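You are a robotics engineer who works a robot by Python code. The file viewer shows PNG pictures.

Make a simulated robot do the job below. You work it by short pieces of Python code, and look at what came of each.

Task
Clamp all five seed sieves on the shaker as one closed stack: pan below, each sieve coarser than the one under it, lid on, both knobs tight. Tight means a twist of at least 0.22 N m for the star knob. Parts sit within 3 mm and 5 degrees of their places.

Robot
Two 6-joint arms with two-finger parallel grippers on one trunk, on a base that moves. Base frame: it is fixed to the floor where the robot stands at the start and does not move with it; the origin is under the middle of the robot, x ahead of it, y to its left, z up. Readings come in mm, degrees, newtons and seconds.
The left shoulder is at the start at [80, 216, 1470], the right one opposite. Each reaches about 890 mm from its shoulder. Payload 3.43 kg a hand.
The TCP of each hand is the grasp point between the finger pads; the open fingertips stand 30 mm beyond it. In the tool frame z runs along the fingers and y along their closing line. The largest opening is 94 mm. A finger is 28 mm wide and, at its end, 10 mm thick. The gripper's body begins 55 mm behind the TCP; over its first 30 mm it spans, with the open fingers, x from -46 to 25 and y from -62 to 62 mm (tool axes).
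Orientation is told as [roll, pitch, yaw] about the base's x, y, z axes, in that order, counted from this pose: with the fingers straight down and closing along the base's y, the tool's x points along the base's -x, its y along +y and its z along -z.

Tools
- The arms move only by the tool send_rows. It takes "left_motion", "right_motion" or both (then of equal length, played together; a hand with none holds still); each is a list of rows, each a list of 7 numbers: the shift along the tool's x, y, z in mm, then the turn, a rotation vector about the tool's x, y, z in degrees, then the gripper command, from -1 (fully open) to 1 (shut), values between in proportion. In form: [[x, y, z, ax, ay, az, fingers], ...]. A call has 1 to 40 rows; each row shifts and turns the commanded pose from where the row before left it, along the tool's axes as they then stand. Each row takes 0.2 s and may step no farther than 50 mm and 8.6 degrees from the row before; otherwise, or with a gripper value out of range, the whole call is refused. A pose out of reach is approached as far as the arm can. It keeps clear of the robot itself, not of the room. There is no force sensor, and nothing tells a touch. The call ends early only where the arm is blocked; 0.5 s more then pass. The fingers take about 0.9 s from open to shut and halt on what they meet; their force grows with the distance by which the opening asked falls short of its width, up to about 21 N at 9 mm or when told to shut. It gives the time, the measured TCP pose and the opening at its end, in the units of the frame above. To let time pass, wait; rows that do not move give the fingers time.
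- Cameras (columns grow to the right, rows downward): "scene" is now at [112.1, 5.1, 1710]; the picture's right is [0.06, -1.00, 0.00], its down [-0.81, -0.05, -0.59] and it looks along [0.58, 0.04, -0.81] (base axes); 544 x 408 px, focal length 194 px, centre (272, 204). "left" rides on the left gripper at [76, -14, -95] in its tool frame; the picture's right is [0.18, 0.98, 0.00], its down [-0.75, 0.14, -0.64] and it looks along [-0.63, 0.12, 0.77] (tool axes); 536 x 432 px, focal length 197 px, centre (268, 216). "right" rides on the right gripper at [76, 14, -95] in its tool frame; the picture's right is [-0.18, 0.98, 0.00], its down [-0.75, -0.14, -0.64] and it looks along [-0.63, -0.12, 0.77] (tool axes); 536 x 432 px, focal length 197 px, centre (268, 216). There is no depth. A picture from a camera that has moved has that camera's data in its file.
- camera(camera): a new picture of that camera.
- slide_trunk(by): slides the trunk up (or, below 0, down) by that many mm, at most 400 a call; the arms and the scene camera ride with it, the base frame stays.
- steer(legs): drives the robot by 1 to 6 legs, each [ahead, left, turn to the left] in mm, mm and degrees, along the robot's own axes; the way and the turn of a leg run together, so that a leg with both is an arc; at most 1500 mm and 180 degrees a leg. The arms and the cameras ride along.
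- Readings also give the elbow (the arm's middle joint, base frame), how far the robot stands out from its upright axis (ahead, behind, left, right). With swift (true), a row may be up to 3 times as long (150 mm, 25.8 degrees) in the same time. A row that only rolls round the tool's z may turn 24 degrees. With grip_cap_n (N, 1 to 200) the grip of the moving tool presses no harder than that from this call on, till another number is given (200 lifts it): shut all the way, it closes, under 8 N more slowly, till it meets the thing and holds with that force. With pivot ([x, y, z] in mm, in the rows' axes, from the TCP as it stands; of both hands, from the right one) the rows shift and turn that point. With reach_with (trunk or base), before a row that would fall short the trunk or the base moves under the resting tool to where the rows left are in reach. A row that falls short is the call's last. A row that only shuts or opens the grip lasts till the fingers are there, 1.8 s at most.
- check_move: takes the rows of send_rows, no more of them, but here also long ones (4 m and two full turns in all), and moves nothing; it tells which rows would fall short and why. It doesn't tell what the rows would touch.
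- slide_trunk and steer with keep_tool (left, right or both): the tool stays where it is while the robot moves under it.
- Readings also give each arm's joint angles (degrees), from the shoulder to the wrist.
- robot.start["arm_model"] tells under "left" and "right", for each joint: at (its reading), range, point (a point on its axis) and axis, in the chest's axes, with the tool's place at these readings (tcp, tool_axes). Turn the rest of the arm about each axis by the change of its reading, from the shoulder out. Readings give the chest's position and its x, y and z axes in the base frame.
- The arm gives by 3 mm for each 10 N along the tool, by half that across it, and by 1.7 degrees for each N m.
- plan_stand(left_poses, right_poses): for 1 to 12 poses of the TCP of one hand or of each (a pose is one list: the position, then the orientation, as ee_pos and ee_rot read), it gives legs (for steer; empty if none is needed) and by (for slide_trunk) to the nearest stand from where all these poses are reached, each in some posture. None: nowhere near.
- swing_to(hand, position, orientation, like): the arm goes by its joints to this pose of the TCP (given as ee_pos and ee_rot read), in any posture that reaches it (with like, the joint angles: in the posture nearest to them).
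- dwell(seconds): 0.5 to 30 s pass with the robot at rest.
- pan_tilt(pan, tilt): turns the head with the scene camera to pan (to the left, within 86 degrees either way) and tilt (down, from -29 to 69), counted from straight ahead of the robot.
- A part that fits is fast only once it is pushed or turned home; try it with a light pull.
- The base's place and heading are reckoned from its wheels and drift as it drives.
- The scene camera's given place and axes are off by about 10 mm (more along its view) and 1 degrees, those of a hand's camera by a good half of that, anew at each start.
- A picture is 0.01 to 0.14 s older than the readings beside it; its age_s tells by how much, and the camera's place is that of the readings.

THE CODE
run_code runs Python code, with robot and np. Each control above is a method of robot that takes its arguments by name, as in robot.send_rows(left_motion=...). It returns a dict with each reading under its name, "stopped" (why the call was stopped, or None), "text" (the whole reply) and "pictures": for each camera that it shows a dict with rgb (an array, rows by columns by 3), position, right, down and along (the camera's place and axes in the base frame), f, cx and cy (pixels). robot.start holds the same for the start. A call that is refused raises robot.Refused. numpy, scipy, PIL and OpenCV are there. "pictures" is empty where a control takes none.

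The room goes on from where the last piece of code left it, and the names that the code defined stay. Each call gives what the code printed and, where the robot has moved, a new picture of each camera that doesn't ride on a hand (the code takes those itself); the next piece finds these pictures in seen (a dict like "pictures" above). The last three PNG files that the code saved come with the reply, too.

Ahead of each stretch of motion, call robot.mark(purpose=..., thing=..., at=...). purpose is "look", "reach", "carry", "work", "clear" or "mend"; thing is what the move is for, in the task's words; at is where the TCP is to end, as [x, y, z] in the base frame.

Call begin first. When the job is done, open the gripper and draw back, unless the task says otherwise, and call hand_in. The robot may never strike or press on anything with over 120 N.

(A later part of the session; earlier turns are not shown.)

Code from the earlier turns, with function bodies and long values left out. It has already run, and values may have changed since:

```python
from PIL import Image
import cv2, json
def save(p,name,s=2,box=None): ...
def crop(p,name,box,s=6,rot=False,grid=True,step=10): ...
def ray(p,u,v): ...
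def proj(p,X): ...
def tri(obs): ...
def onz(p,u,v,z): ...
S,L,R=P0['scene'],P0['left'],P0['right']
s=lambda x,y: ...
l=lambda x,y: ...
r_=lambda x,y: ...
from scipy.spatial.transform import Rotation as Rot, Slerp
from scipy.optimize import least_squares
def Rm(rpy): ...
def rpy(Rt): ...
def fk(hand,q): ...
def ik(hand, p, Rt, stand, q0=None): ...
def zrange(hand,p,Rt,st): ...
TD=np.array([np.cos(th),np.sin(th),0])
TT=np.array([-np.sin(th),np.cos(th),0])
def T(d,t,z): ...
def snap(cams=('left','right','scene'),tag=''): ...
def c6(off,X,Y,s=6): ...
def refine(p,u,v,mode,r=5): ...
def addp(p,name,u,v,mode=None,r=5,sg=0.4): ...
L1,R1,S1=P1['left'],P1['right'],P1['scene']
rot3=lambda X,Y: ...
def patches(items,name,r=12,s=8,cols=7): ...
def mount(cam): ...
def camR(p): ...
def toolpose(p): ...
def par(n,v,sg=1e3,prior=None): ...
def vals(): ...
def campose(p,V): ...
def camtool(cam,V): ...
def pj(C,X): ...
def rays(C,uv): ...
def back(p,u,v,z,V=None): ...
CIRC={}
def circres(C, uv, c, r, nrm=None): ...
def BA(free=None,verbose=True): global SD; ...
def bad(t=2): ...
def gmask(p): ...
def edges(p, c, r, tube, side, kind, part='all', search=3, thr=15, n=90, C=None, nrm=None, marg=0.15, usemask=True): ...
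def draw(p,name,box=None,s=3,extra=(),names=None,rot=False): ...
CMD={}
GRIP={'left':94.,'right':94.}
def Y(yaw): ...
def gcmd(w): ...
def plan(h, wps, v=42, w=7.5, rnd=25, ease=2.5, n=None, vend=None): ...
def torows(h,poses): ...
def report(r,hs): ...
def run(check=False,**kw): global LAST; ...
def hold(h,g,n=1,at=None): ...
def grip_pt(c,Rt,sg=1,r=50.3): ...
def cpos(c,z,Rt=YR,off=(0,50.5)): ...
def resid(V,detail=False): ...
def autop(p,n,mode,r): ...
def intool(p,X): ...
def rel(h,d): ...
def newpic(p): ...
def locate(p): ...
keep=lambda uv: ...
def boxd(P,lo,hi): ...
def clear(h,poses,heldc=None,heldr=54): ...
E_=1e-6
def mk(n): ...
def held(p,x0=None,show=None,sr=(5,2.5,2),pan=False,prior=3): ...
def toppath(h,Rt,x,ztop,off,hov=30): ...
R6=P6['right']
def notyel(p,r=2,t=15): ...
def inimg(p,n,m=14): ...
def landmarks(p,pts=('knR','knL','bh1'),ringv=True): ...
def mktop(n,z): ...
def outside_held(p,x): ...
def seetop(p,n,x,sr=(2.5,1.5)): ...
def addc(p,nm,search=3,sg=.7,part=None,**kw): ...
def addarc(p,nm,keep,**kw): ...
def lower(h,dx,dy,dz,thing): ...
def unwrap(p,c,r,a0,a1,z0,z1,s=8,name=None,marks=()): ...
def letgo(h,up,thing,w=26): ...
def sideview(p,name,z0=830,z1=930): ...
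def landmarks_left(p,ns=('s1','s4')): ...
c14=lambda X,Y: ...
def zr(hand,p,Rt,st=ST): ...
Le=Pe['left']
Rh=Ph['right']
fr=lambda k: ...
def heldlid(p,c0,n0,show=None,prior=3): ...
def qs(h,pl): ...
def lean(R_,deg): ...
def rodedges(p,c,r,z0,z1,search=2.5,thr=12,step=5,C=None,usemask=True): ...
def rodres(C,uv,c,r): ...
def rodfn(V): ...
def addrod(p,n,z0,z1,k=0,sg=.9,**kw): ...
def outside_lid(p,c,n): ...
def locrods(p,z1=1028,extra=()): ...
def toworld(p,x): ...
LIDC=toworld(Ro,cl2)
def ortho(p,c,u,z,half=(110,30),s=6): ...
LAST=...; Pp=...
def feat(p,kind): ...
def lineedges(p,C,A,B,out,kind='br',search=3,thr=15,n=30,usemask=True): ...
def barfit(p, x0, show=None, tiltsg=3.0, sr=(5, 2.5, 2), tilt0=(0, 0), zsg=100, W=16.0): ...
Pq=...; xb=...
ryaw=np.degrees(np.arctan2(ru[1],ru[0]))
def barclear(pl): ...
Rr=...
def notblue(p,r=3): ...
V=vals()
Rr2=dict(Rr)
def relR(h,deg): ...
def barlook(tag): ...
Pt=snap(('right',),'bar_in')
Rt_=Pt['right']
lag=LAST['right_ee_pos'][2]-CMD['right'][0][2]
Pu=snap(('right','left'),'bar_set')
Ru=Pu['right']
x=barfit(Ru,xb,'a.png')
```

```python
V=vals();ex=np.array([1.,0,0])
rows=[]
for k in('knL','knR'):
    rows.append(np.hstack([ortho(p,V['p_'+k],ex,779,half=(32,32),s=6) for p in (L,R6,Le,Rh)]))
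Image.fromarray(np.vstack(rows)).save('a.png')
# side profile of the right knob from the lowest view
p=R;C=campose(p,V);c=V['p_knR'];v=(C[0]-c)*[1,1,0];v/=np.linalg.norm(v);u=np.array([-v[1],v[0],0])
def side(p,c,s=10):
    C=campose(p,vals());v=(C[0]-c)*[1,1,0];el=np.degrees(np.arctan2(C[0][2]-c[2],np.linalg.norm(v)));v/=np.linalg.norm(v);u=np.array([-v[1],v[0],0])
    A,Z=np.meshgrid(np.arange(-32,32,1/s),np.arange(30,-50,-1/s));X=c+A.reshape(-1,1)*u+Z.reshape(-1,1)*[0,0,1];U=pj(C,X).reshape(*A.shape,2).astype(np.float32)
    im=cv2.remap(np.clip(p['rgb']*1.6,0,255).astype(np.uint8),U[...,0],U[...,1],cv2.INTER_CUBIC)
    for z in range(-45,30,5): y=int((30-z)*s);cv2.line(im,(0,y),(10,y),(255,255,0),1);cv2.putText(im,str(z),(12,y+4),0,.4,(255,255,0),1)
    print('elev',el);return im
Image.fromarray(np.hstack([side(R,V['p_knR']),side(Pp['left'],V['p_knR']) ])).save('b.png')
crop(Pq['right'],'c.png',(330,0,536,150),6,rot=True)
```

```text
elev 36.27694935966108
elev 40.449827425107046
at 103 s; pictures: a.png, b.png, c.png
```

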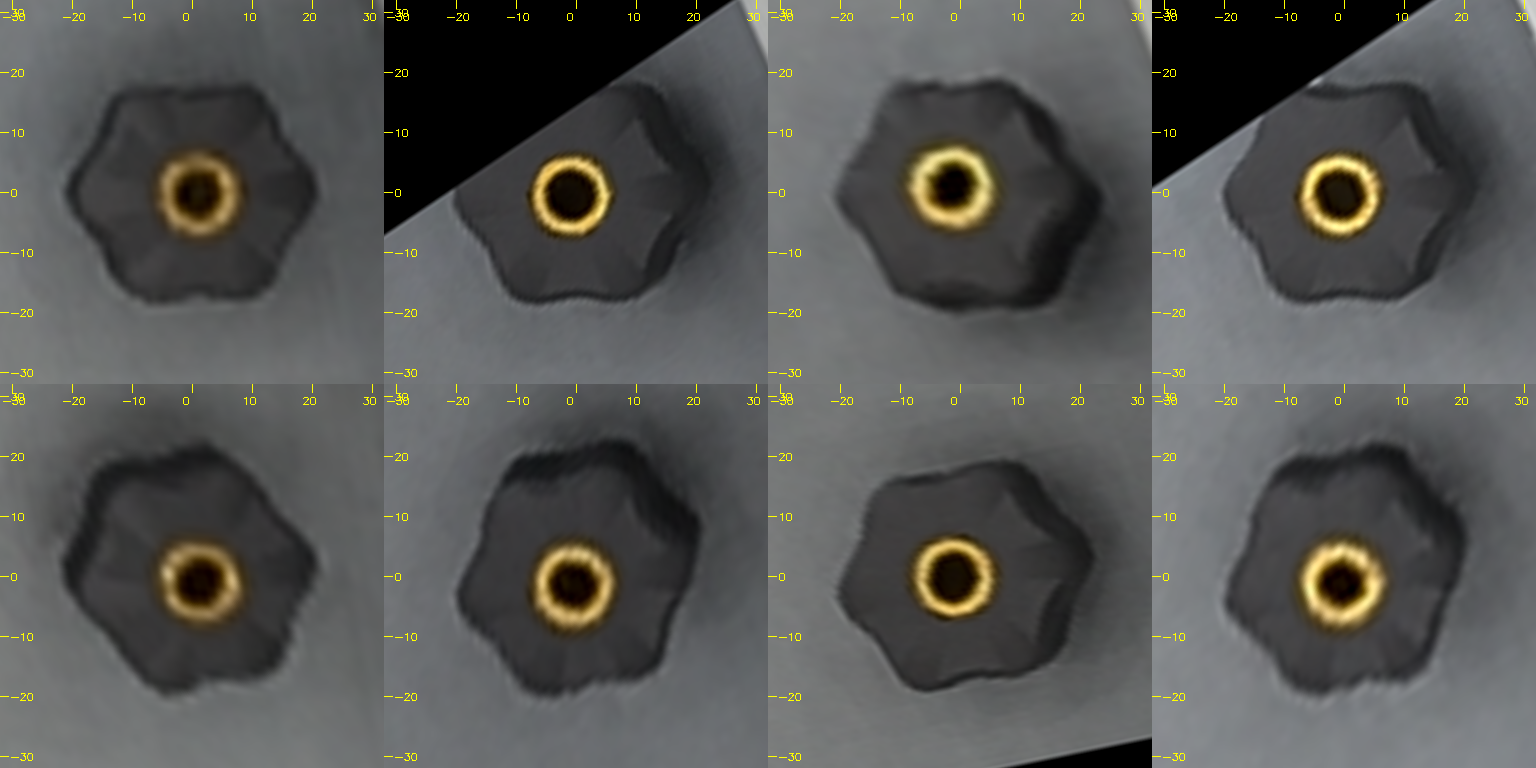

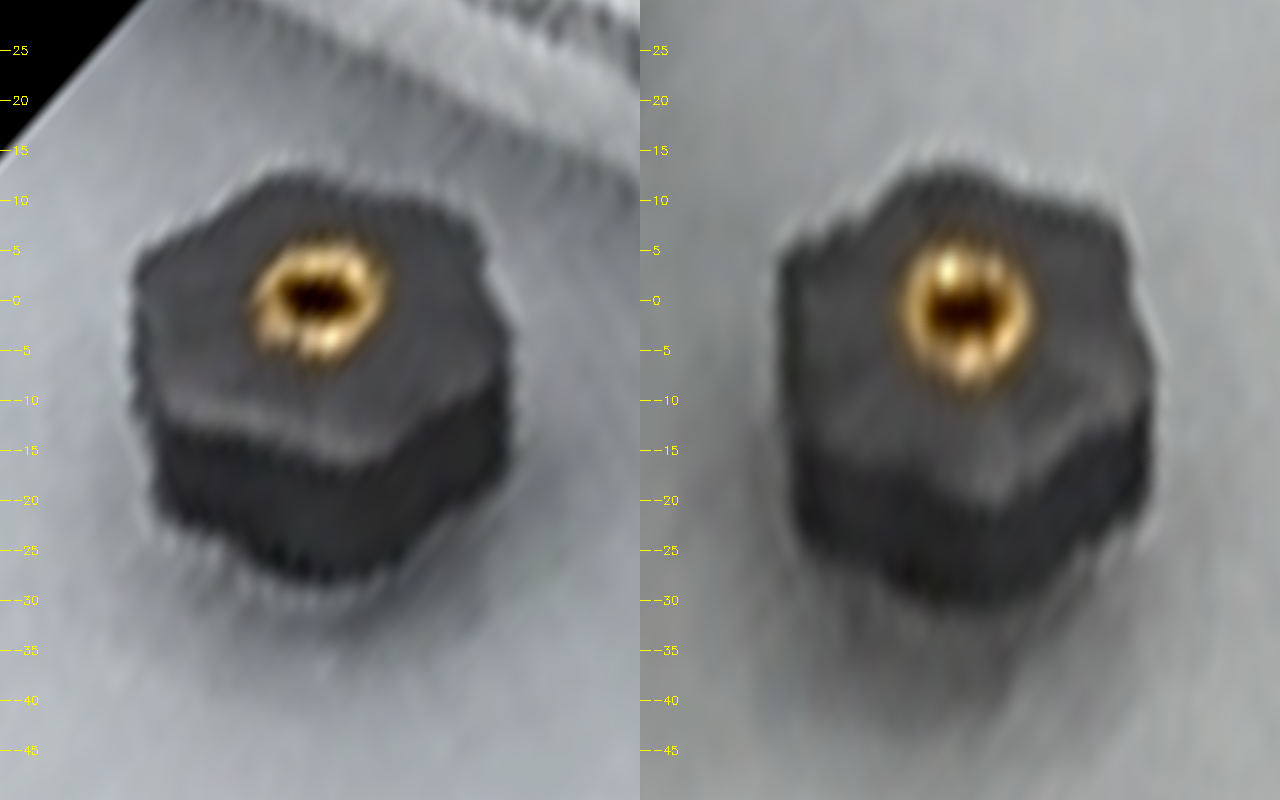

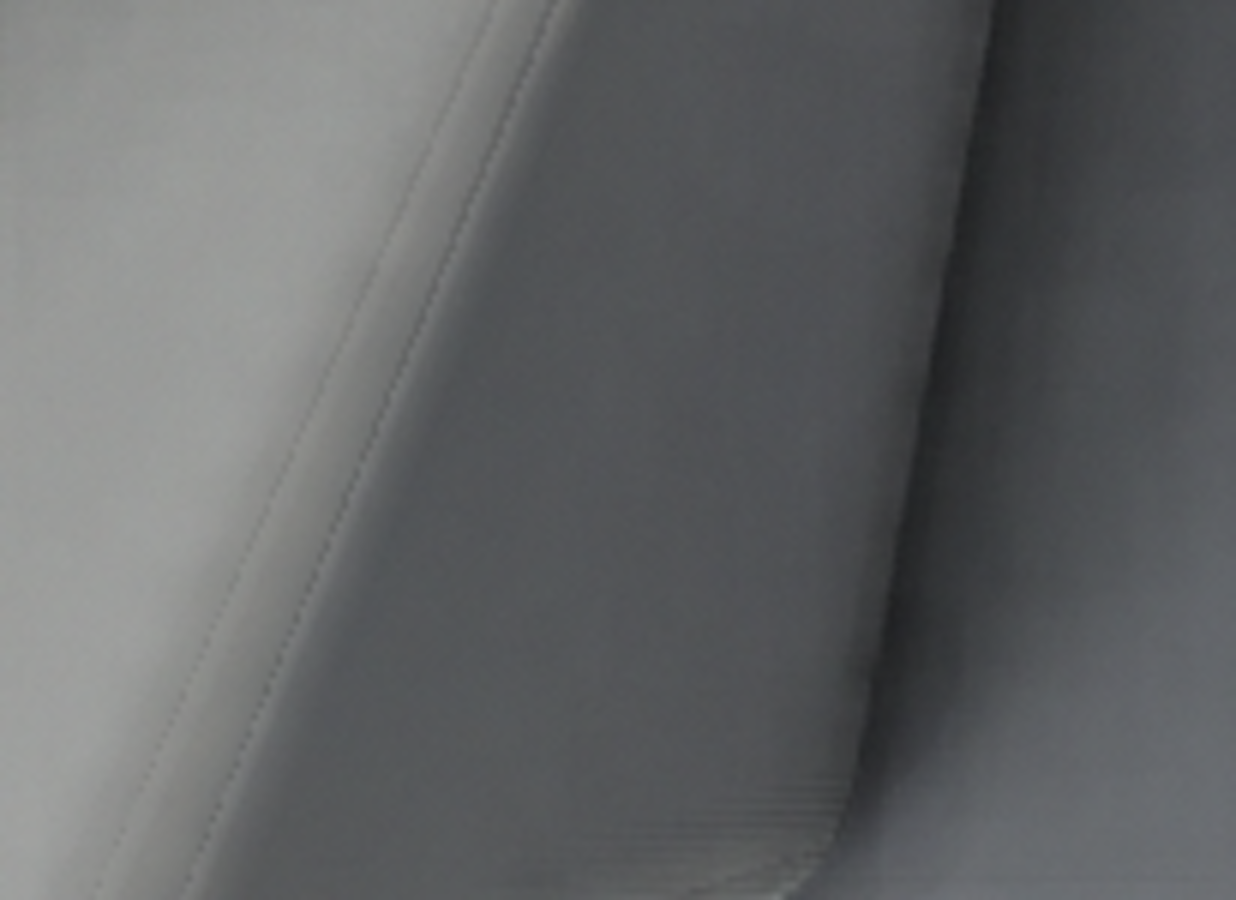

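```python
for uv in[(360,120),(500,90.5)]: X=back(R1,*uv,761);print('shaker front d',X@TD,X@TT)
def obst():
    V=vals();P=[];zs=np.arange(835,1064,4.)
    a=np.linspace(0,2*np.pi,12,endpoint=False);e=np.c_[np.cos(a),np.sin(a),0*a]
    for k in('rodR','rodL'): P+=[np.r_[V['p_'+k][:2],z]+(7 if z<1033 else 4)*e for z in zs]
    a=np.linspace(0,2*np.pi,60,endpoint=False);e=np.c_[np.cos(a),np.sin(a),0*a];c=V['ring']
    P+=[np.r_[c[:2],z]+53*e for z in np.arange(845,1017,6.)]+[np.r_[c[:2],833]+100*e]
    u=Y(ryaw)[:,0];v=Y(ryaw)[:,1];P.append(np.array([np.r_[c[:2],z]+x*u+y*v for x in np.arange(-100,101,5) for y in(-16,-8,0,8,16) for z in(1033,1047)]))
    P.append(np.array([T(669,t,z) for t in np.arange(-100,145,5) for z in(770,790,805,822)]))
    return np.vstack(P+EXO)
EXO=[]
def clear2(h,poses,knob=False):
    O=obst();best={};ps=[(CMD[h][0],CMD[h][1],GRIP[h])]+list(poses)
    for i,((p0,Ra,g),(p1,Rb,g1)) in enumerate(zip(ps[:-1],ps[1:])):
        for t in (.33,.67,1):
            p=p0+(p1-p0)*t;R_=Rot.from_rotvec(t*Rot.from_matrix(Rb@Ra.T).as_rotvec()).as_matrix()@Ra;P=(O-p)@R_;w=(max(g1,35) if knob else g1)/2;Pa=P.copy();Pa[:,1]=abs(Pa[:,1])
            d=dict(body=boxd(P,(-46,-62,-85),(25,62,-55)).min(),upper=boxd(P,(-50,-55,-230),(50,55,-85)).min(),fing=min(boxd(Pa,(-14,w,-55),(14,w+18,8)).min(),boxd(Pa,(-14,w,8),(14,w+10,30)).min()),cam=np.linalg.norm(P-mount(h)[0],axis=1).min()-32)
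            if knob: d['knob']=boxd(P,(-20,-20,14),(20,20,36)).min()
            for k,v in d.items():
                if v<best.get(k,(1e9,))[0]: best[k]=(round(v),i)
    print('clearance',best)
p0=CMD['right'][0]+[0,0,1.2];Rb=CMD['right'][1]
robot.mark(purpose='clear',thing='clamp bar',at=(p0+[0,0,35]).tolist())
run(right=[(p0,Rb,52)]*2)
YK=Y(60.5);GK=np.r_[V['p_knL'][:2],796]-np.array([0,1.3,.5])
pl=plan('right',[(p0+[0,0,36],Rb,52),(T(695,50,1095),lean(Y(104),8),52),(T(635,82,1020),lean(Y(88),5),52),(GK+[0,0,110],Y(66),52),(GK+[0,0,32],YK,52)],rnd=36,vend=3.5)
clear2('right',pl);clear2('right',pl+[(GK,YK,46)]);print([np.round(q[0]-p0) for q in pl[:4]])
a=robot.check_move(right_motion=torows('right',pl+[(GK,YK,46)]))['text'];print(a)
```

```text
shaker front d 667.6321981852707 -75.80423964376341
shaker front d 666.2020673242048 119.48737898131098
t 104.3 stopped None chest [212.0, 27.0, 1468.9]
right cmd [ 706.3  322.1 1064.3] [  0.    0.  113.1] dpos [1.1 1.1 2.3] drot [-0.04, 0.09, 0.01] w 51.7 q [-31.3, 39.7, 0.0, 67.5, 0.1, -107.2, -59.0]
clearance {'body': (41, 12), 'upper': (46, 12), 'fing': (8, 1), 'cam': (67, 0)}
clearance {'body': (18, 13), 'upper': (46, 13), 'fing': (8, 1), 'cam': (67, 0)}
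[array([-0., -0.,  8.]), array([-8., -0., 31.]), array([-48.,  -3.,  33.]), array([-88.,  -4.,  25.])]
every row is in reach
at 104 s; pictures: scene
```

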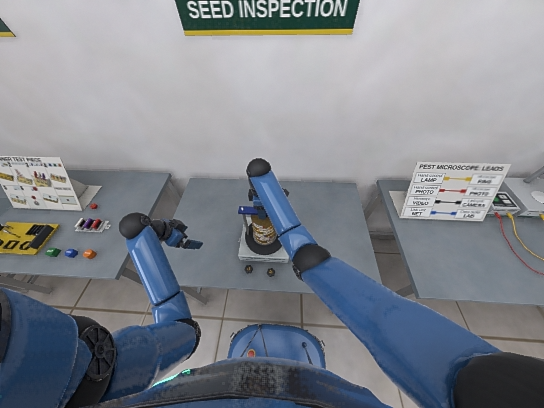

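```python
robot.mark(purpose='reach',thing='left star knob',at=GK.tolist())
run(right=pl)
Pv=snap(('right','left'),'knL_above');Rv=Pv['right']
def knobfit(p,c0,show=None,zsg=100):
    # brass bush (outer and inner edge) in the tool frame
    C=camtool(p['cam'],vals());x=np.array(c0,float);n=np.array([0,0,-1.])
    for s_ in (4,2):
        E=[(edges(p,x,KR[0],0,1,'rb','all',s_,thr=25,C=C,n=48),KR[0],1),(edges(p,x,KR[1],0,-1,'rb','all',min(s_,2),thr=25,C=C,n=48),KR[1],-1)]
        def f(x):
            o=[]
            for uv,r,sg in E:
                if len(uv): d,L_=circres(C,uv,x,r,n);o.append(d*197/L_-sg*.3)
            return np.r_[np.concatenate(o),(x[2]-c0[2])/zsg*.3]
        o=least_squares(f,x,loss='soft_l1',f_scale=.4);x=o.x
    print('bush',np.round(x,2).tolist(),round(np.sqrt((o.fun**2).mean()),2),[len(e[0]) for e in E],[round(float(np.median(circres(C,e[0],x,e[1],n)[0])),2) for e in E if len(e[0])])
    return x
def orthotool(p,c,half=32,s=8,gain=1.6):
    A,B=np.meshgrid(np.arange(-half,half,1/s),np.arange(-half,half,1/s));X=np.array(c)+np.c_[B.ravel(),-A.ravel(),0*A.ravel()]
    U=pj(camtool(p['cam'],vals()),X).reshape(*A.shape,2).astype(np.float32);im=cv2.remap(np.clip(p['rgb']*gain,0,255).astype(np.uint8),U[...,0],U[...,1],cv2.INTER_CUBIC)
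    m=half*s;cv2.line(im,(m,0),(m,2*m),(0,255,255),1);cv2.line(im,(0,m),(2*m,m),(0,255,255),1)
    for k in(-17.7,17.7): cv2.line(im,(int(m+k*s),0),(int(m+k*s),2*m),(255,255,0),1)
    return im
KR=[6.6,4.3]
c0=intool(Rv,vals()['p_knL']);print(c0);xk=knobfit(Rv,c0,zsg=.1)
Image.fromarray(orthotool(Rv,xk+[0,0,2.5],s=12)).save('b.png');crop(Rv,'a.png',(0,0,536,300),3,rot=True)
crop(Pv['left'],'c.png',(90,45,260,290),5,rot=True)
```

```text
t 107.2 stopped None chest [211.8, 27.2, 1468.9]
right cmd [535.9 323.2 827.5] [ 0.   0.  60.5] dpos [-0.3  0.7  0.6] drot [-0.14, -0.04, 0.1] w 51.7 q [-47.7, 28.0, 0.0, 44.4, -0.1, -72.4, 9.8]
[-1.  -0.5 47.2]
bush [-0.87, -0.87, 47.36] 0.33 [48, 48] [0.07, -0.58]
at 107 s; pictures: scene, b.png, a.png, c.png
```

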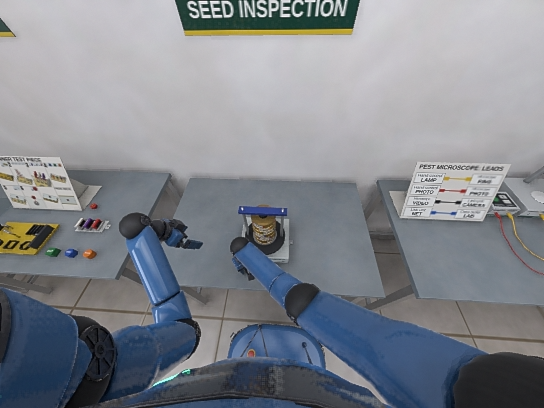

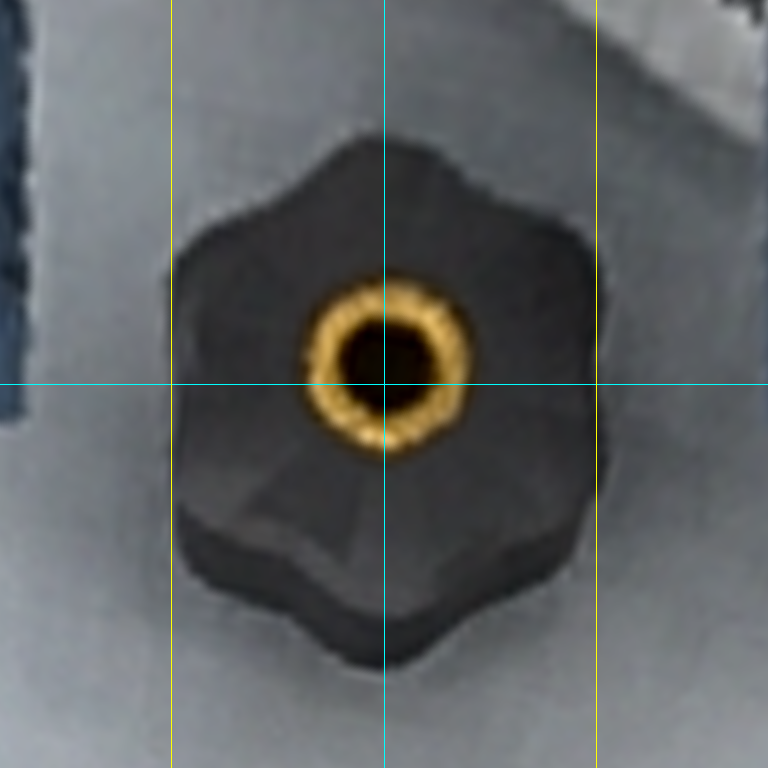

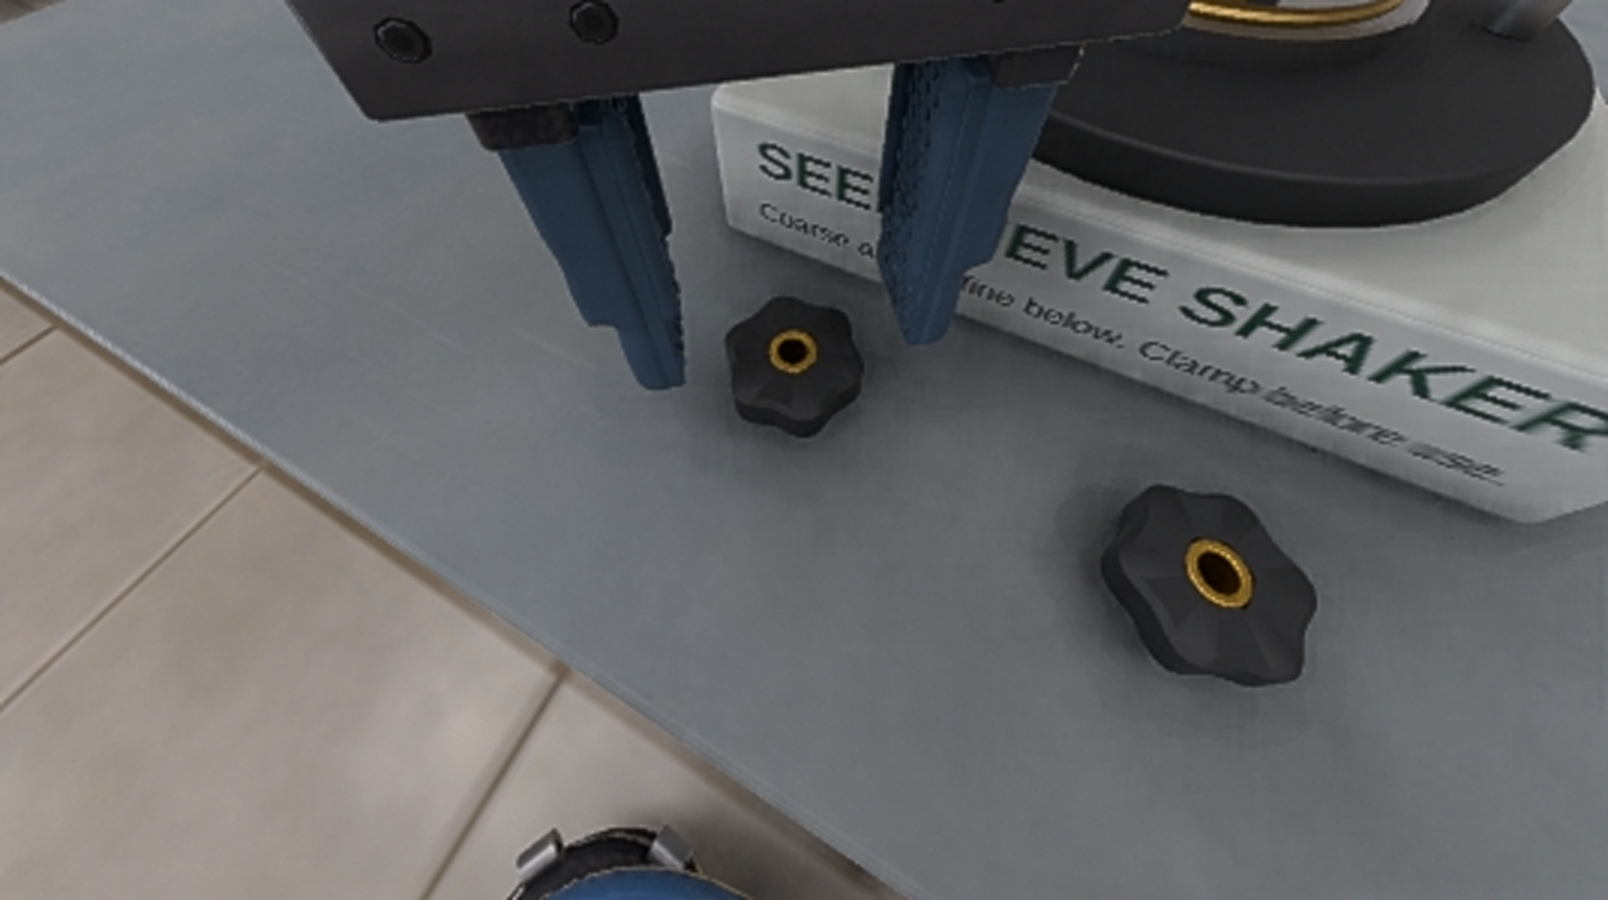

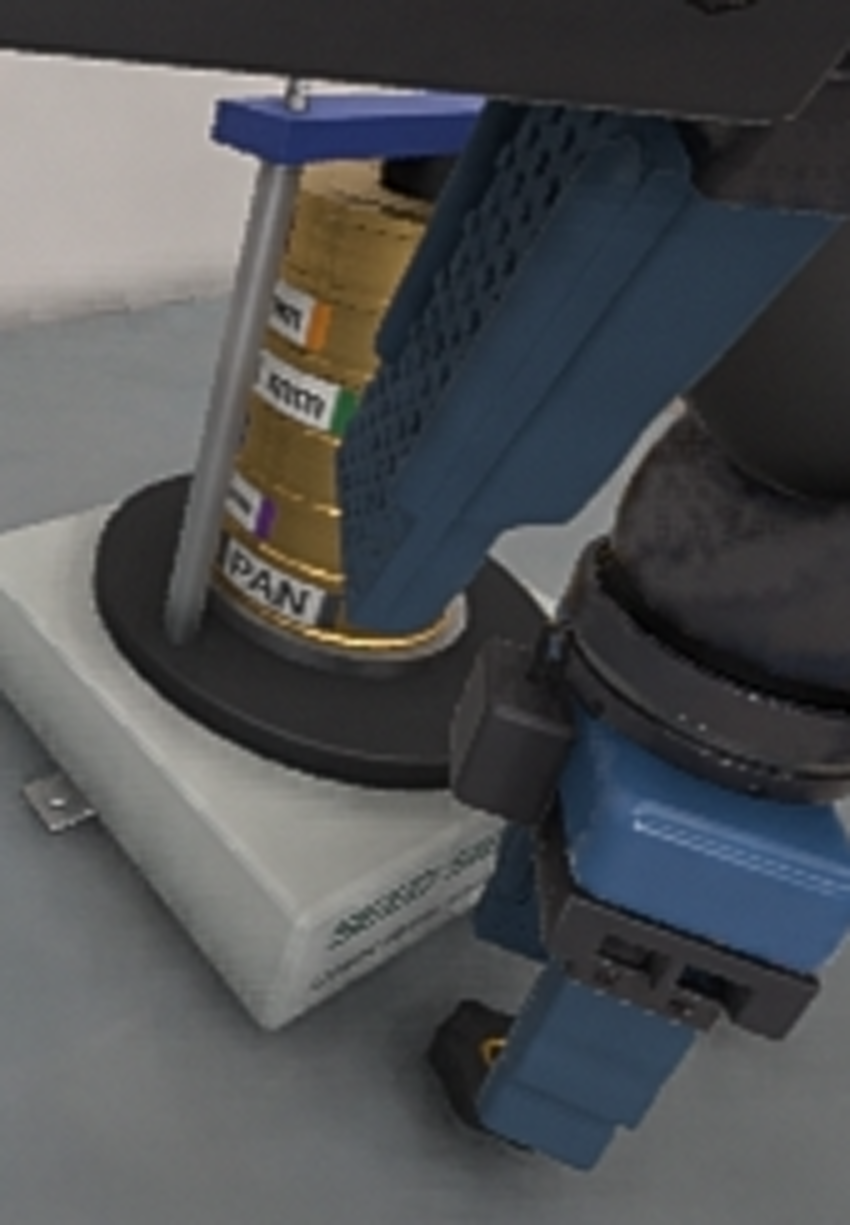

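```python
KR=[6.55,3.9]
xk=knobfit(Rv,c0,zsg=.1)
g=rel('right',[xk[0],xk[1],xk[2]-14])
run(right=plan('right',[(g,None,46)],v=18))
p=snap(('right',),'knL_low')['right'];z=xk[2]-33.3+(LAST['right_ee_pos'][2]-CMD['right'][0][2]-.6)*0
x1=knobfit(p,[0,0,14],zsg=.7)
d=np.array([x1[0],x1[1],0]) if np.hypot(*x1[:2])>.6 else np.zeros(3)
g=rel('right',d)
run(right=([(g,CMD['right'][1],46)] if d.any() else [])+[(g,CMD['right'][1],0)])
Rw=snap(('right',),'knL_grip')['right'];xk=knobfit(Rw,[0,0,14],zsg=.7);knobfit(Rw,[0,0,14],zsg=100)
Image.fromarray(orthotool(Rw,xk+[0,0,2.5],s=12)).save('b.png');crop(Rw,'a.png',(190,130,340,260),8,rot=True)
```

```text
bush [-0.79, -0.85, 47.24] 0.16 [48, 48] [0.11, -0.21]
t 108.5 stopped None chest [214.5, 26.5, 1466.0]
right cmd [537.  323.5 794.3] [ 0.   0.  60.5] dpos [0.5 1.3 0.2] drot [-0.09, 0.05, 0.1] w 46.6 q [-47.5, 35.4, 0.0, 24.4, -0.1, -59.7, 9.6]
bush [0.09, 0.28, 14.72] 0.22 [48, 48] [0.11, -0.06]
t 109.8 stopped None chest [214.5, 26.2, 1466.0]
right cmd [537.  323.5 794.3] [ 0.   0.  60.5] dpos [0.9 1.5 0.3] drot [-0.0, -0.0, 0.2] w 38.9 q [-47.5, 35.8, 0.0, 23.6, 0.0, -59.4, 9.6]
bush [0.01, -0.15, 14.58] 0.24 [48, 48] [0.1, -0.03]
bush [-0.24, -0.19, 14.91] 0.24 [48, 48] [0.12, -0.02]
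at 110 s; pictures: scene, b.png, a.png
```

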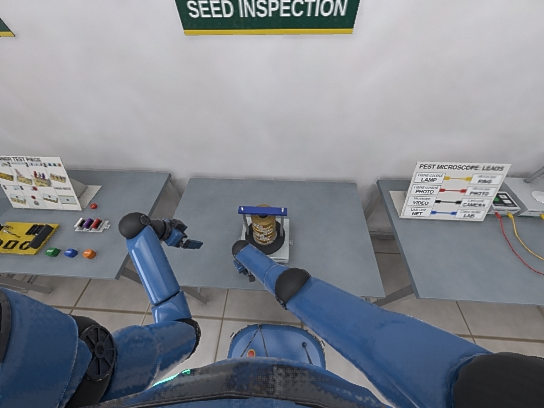

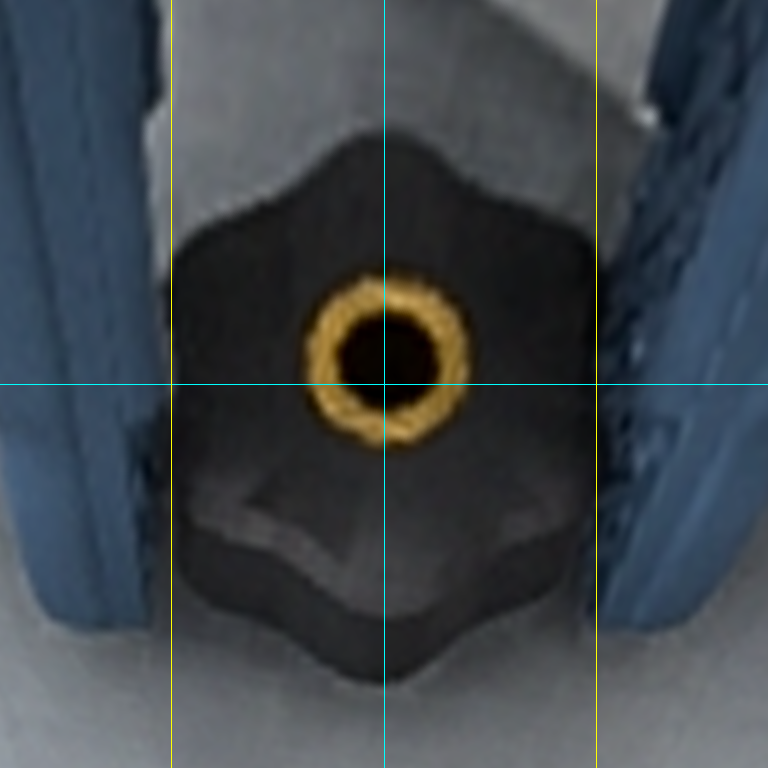

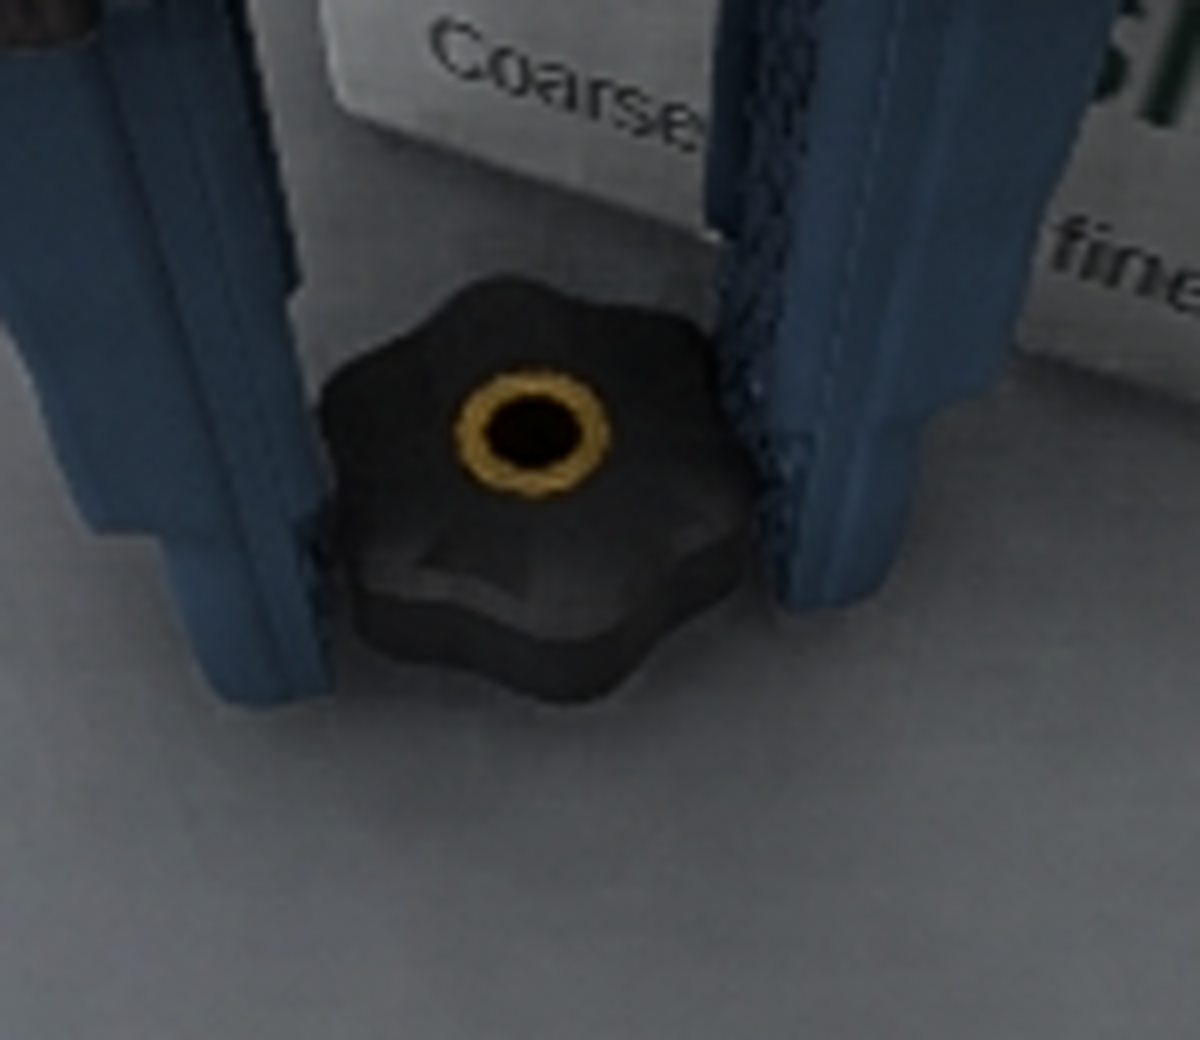

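```python
V=vals();YS=Y(222);HK=V['p_rodL']+[0,0,36.2+6]-np.array([0,1.3,.9]);p0=CMD['right'][0]
pl=plan('right',[(p0+[0,0,60],Y(70),0),(T(635,92,980),Y(125),0),(T(700,98,1075),lean(Y(170),4),0),(T(752,102,1120),lean(Y(205),2),0),(HK+[0,0,10],Y(219),0),(HK,YS,0)],rnd=36,vend=3,w=8.4,v=45,ease=2)
clear2('right',pl,True);qs('right',pl[8::2])
a=robot.check_move(right_motion=torows('right',pl))['text'];print(len(pl),a)
if 'every row' in a:
    robot.mark(purpose='carry',thing='left star knob',at=(HK-[0,0,8]).tolist())
    run(right=pl)
    Px=snap(('right','left'),'knL_hover');Rx=Px['right'];xk=knobfit(Rx,xk,zsg=.7)
    draw(Rx,'a.png',rot=True,names=['plat_d','L_to'],extra=[(V['p_'+k],4) for k in('rodR','rodL')])
    crop(Px['left'],'c.png',(130,150,260,290),9,rot=True)
```

```text
clearance {'body': (20, 0), 'upper': (45, 6), 'fing': (14, 1), 'cam': (69, 11), 'knob': (6, 21)}
[638.  92. 983.] [ -47.   26.    0.   77.   -0. -102.  -57.] 0.0
[ 661.   94. 1018.] [ -45.   29.    0.   78.   -2. -106.  -75.] 0.0
[ 685.   97. 1053.] [ -44.   33.    0.   78.   -3. -108.  -93.] 0.0
[ 709.   99. 1083.] [ -43.   37.    0.   76.   -3. -110. -112.] 0.0
[ 734.  101. 1105.] [ -41.   42.    0.   71.   -2. -110. -130.] 0.0
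[ 760.  102. 1118.] [ -39.   47.    0.   63.   -1. -109. -148.] 0.0
[ 775.  103. 1108.] [ -38.   50.    0.   55.   -0. -106. -160.] 0.0
22 every row is in reach
t 114.6 stopped None chest [214.4, 26.1, 1466.0]
right cmd [ 673.3  398.1 1104.5] [   0.    0. -138.] dpos [0.2 0.7 2.1] drot [0.21, -0.08, 0.1] w 38.9 q [-38.0, 50.4, 0.0, 54.7, 0.0, -104.8, -161.4]
bush [-0.62, -0.37, 15.31] 0.41 [48, 42] [0.05, 0.14]
at 115 s; pictures: scene, a.png, c.png
```

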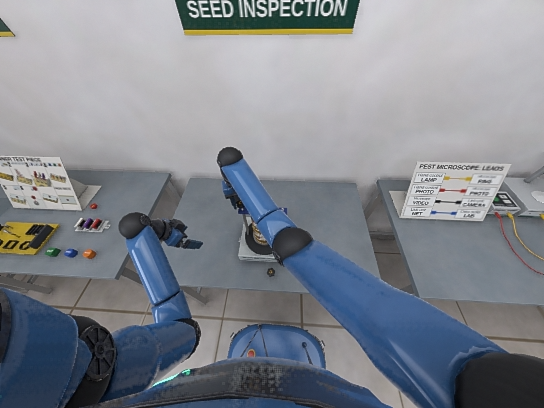

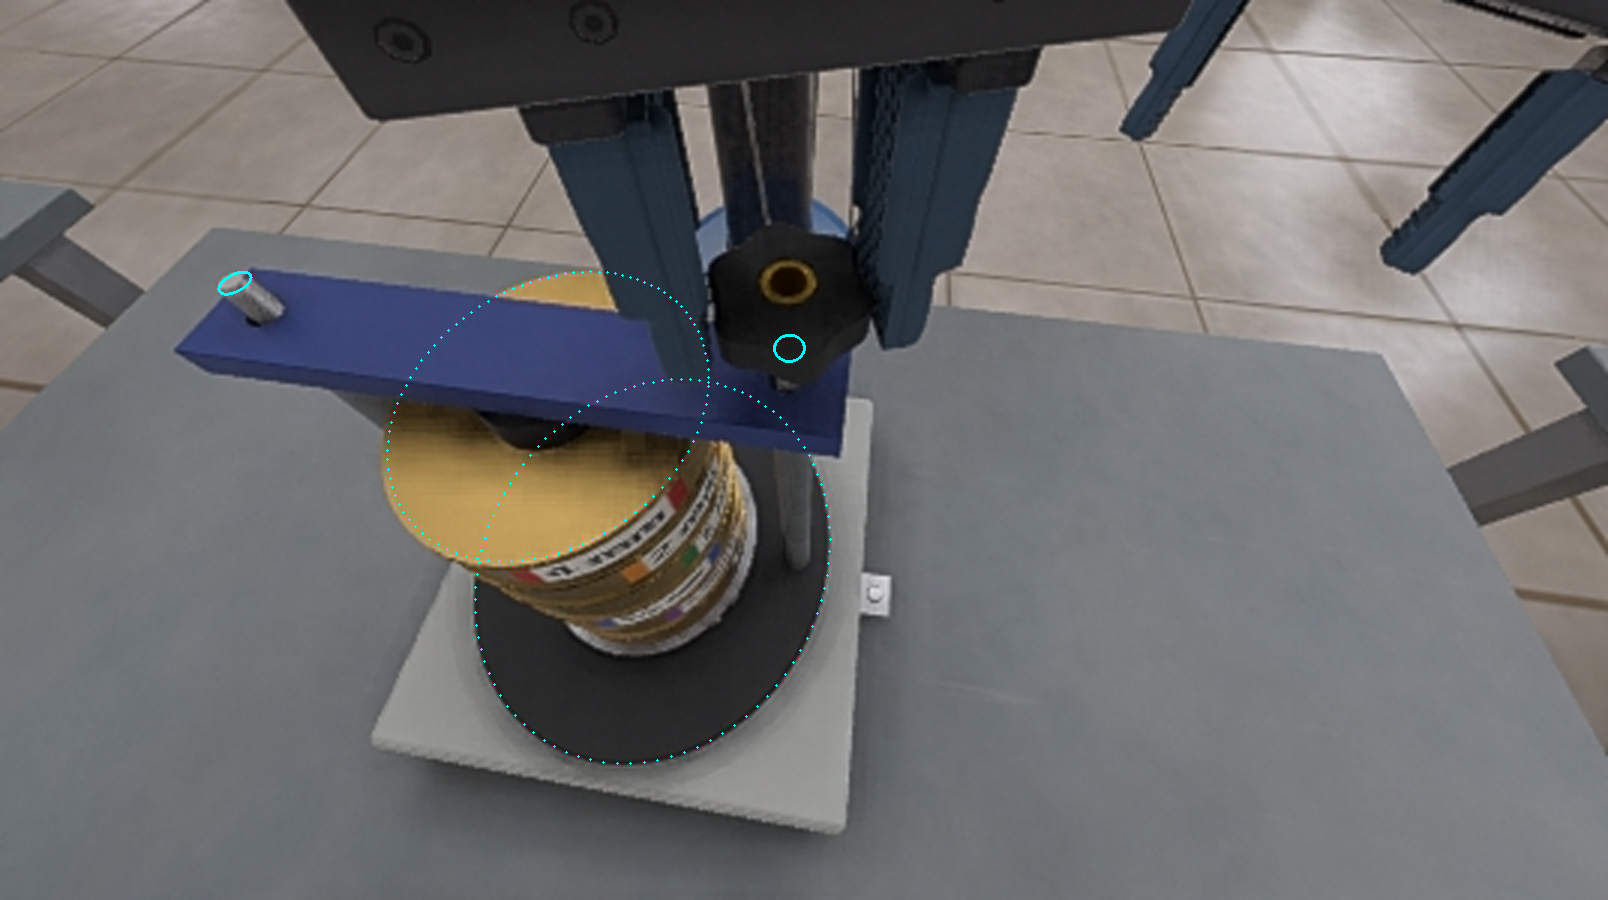

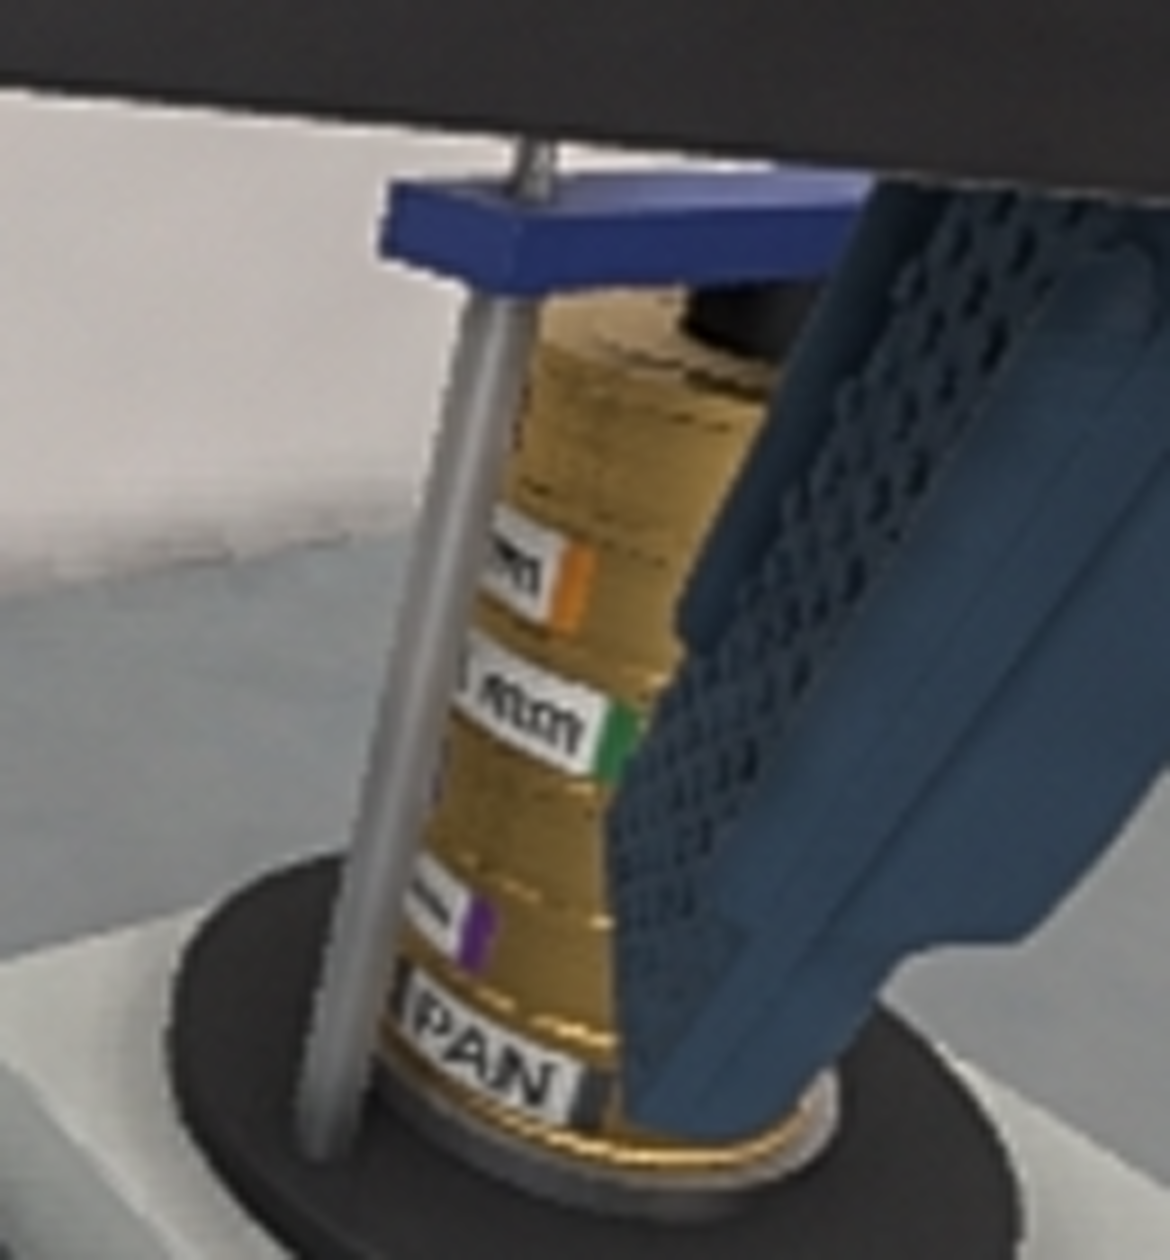

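```python
def knoblook(p,other=None,rod='rodL',draw_=True):
    newpic(p);nb,ny=notblue(p),notyel(p)
    for sr in (4,2):
        addarc(p,'plat_d',lambda uv:nb(uv)&ny(uv),thr=35,search=sr,marg=.05)
        addarc(p,'L_to',nb,thr=25,search=sr,part='far',marg=-.05,n=150)
        BA(lambda k:k=='pic%d'%p['id'],verbose=False)
    print('corr',np.round(vals()['pic%d'%p['id']],2).tolist(),np.round(SD['pic%d'%p['id']],2).tolist(),'rod in tool',np.round(intool(p,vals()['p_'+rod]),2).tolist())
knoblook(Rx)
V=vals();C=campose(Rx,V)
q=dict(Rx);q['rgb']=np.clip(Rx['rgb']*1.8,0,255).astype(np.uint8)
patches([(q,'rodR',*pj(C,V['p_rodR'])[0]),(q,'rodLbase',*pj(C,np.r_[V['p_rodL'][:2],1047])[0]),(q,'shaft',*pj(C,np.r_[V['p_rodL'][:2],960])[0]),(q,'foot',*pj(C,np.r_[V['p_rodL'][:2],833])[0])],'a.png',r=12,s=14,cols=4)
draw(q,'b.png',box=(230,90,310,235),s=9,rot=True,names=[],extra=[(np.r_[V['p_rodL'][:2],z],r) for z,r in((1047,4),(1047,5),(980,7),(900,7),(833,7))])
print(np.abs(Rx['rgb'][195:215,262:282].astype(float)-Rw['rgb'][195:215,262:282]).mean())
Image.fromarray(np.hstack([orthotool(p,[0,0,17],s=10,gain=2.2) for p in(Rw,Rx)])).save('c.png')
```

```text
corr [-1.05, 0.01, -0.22, -0.0, -0.03, -0.03] [0.42, 0.65, 0.53, 0.1, 0.08, 0.12] rod in tool [1.32, 0.91, 42.66]
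9.4725
at 115 s; pictures: a.png, b.png, c.png
```

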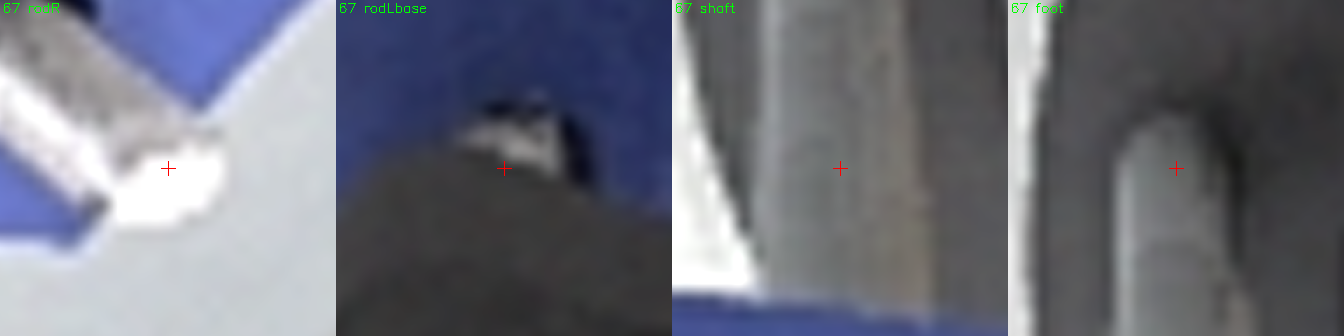

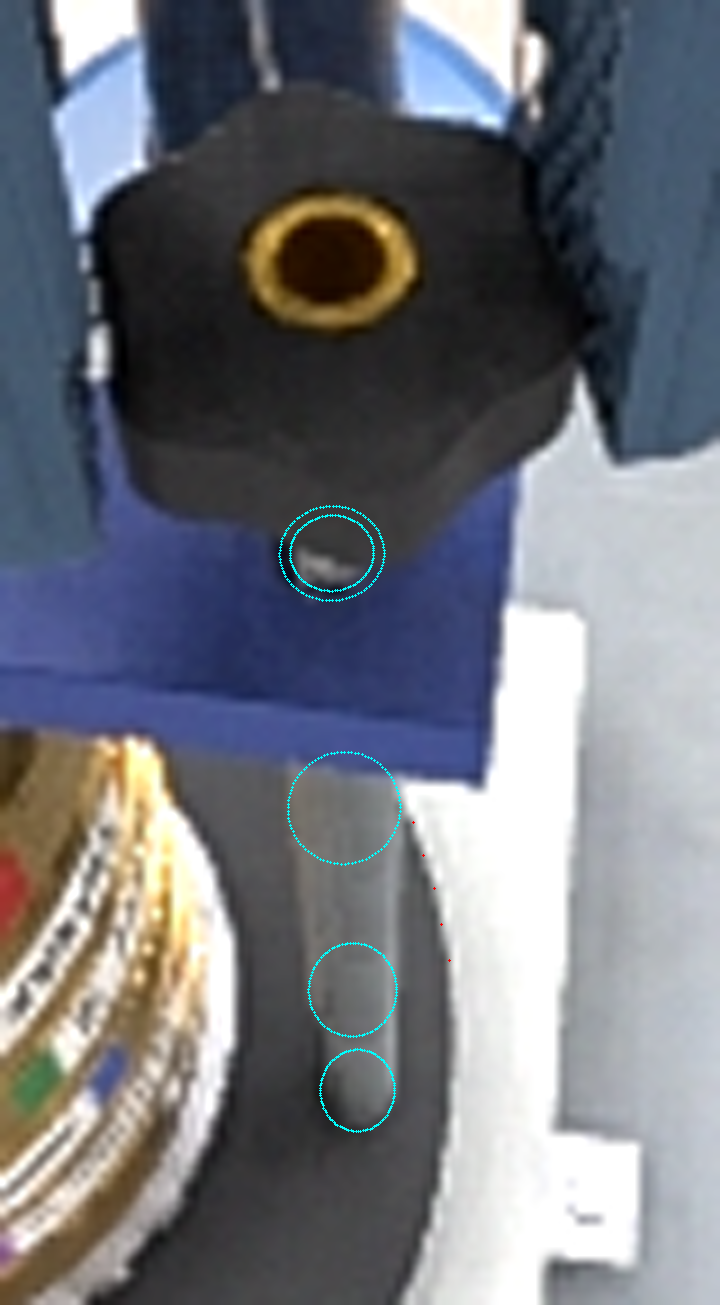

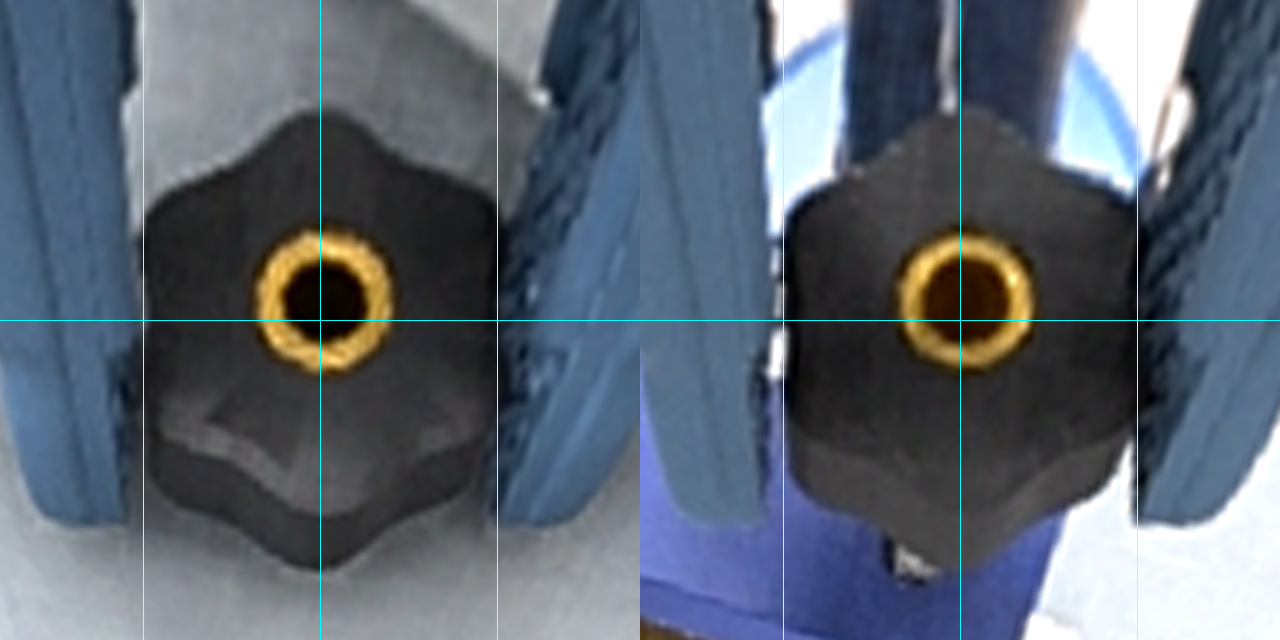

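```python
addp(Rx,'rodR',*(pj(C,V['p_rodR'])[0]+[-.05,1.1]),sg=.5);addrod(Rx,'rodL',850,985,search=2,step=8,thr=8)
knoblook(Rx);xr=intool(Rx,vals()['p_rodL']);print(xr)
d=np.array([xr[0]-0,xr[1]+.15,0]);gap=xr[2]-36.2
robot.mark(purpose='work',thing='left star knob',at=rel('right',d+[0,0,gap+2]).tolist())
run(right=plan('right',[(rel('right',d+[0,0,gap-3]),None,0),(rel('right',d+[0,0,gap+3]),None,0)],v=3.5,rnd=2,ease=1))
def knobstate(tag,rod='rodL',left=True):
    P=snap(('right','left') if left else ('right',),tag);p=P['right'];x=knobfit(p,[0,0,14.6],zsg=.7);knoblook(p,rod=rod)
    crop(p,'a.png',(130,60,480,260),4,rot=True)
    if left: crop(P['left'],'c.png',(165,250,225,285),20,rot=True)
    return p
Ry=knobstate('knL_on')
```

```text
corr [-0.97, -0.29, -0.72, -0.01, -0.01, 0.01] [0.41, 0.52, 0.36, 0.1, 0.08, 0.11] rod in tool [1.53, 0.59, 42.19]
[ 1.5  0.6 42.2]
t 115.7 stopped None chest [212.0, 24.4, 1466.4]
right cmd [ 674.9  398.6 1095.5] [   0.    0. -138.] dpos [0.6 1.6 3.1] drot [0.35, -0.09, -0.1] w 38.9 q [-37.8, 50.6, 0.0, 52.9, 0.0, -103.2, -161.5]
bush [-0.54, -0.31, 15.3] 0.41 [48, 41] [0.05, 0.15]
corr [-0.47, 0.18, -0.45, -0.01, -0.11, -0.02] [0.41, 0.64, 0.5, 0.1, 0.08, 0.12] rod in tool [-0.28, -0.63, 35.41]
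at 116 s; pictures: scene, a.png, c.png
```

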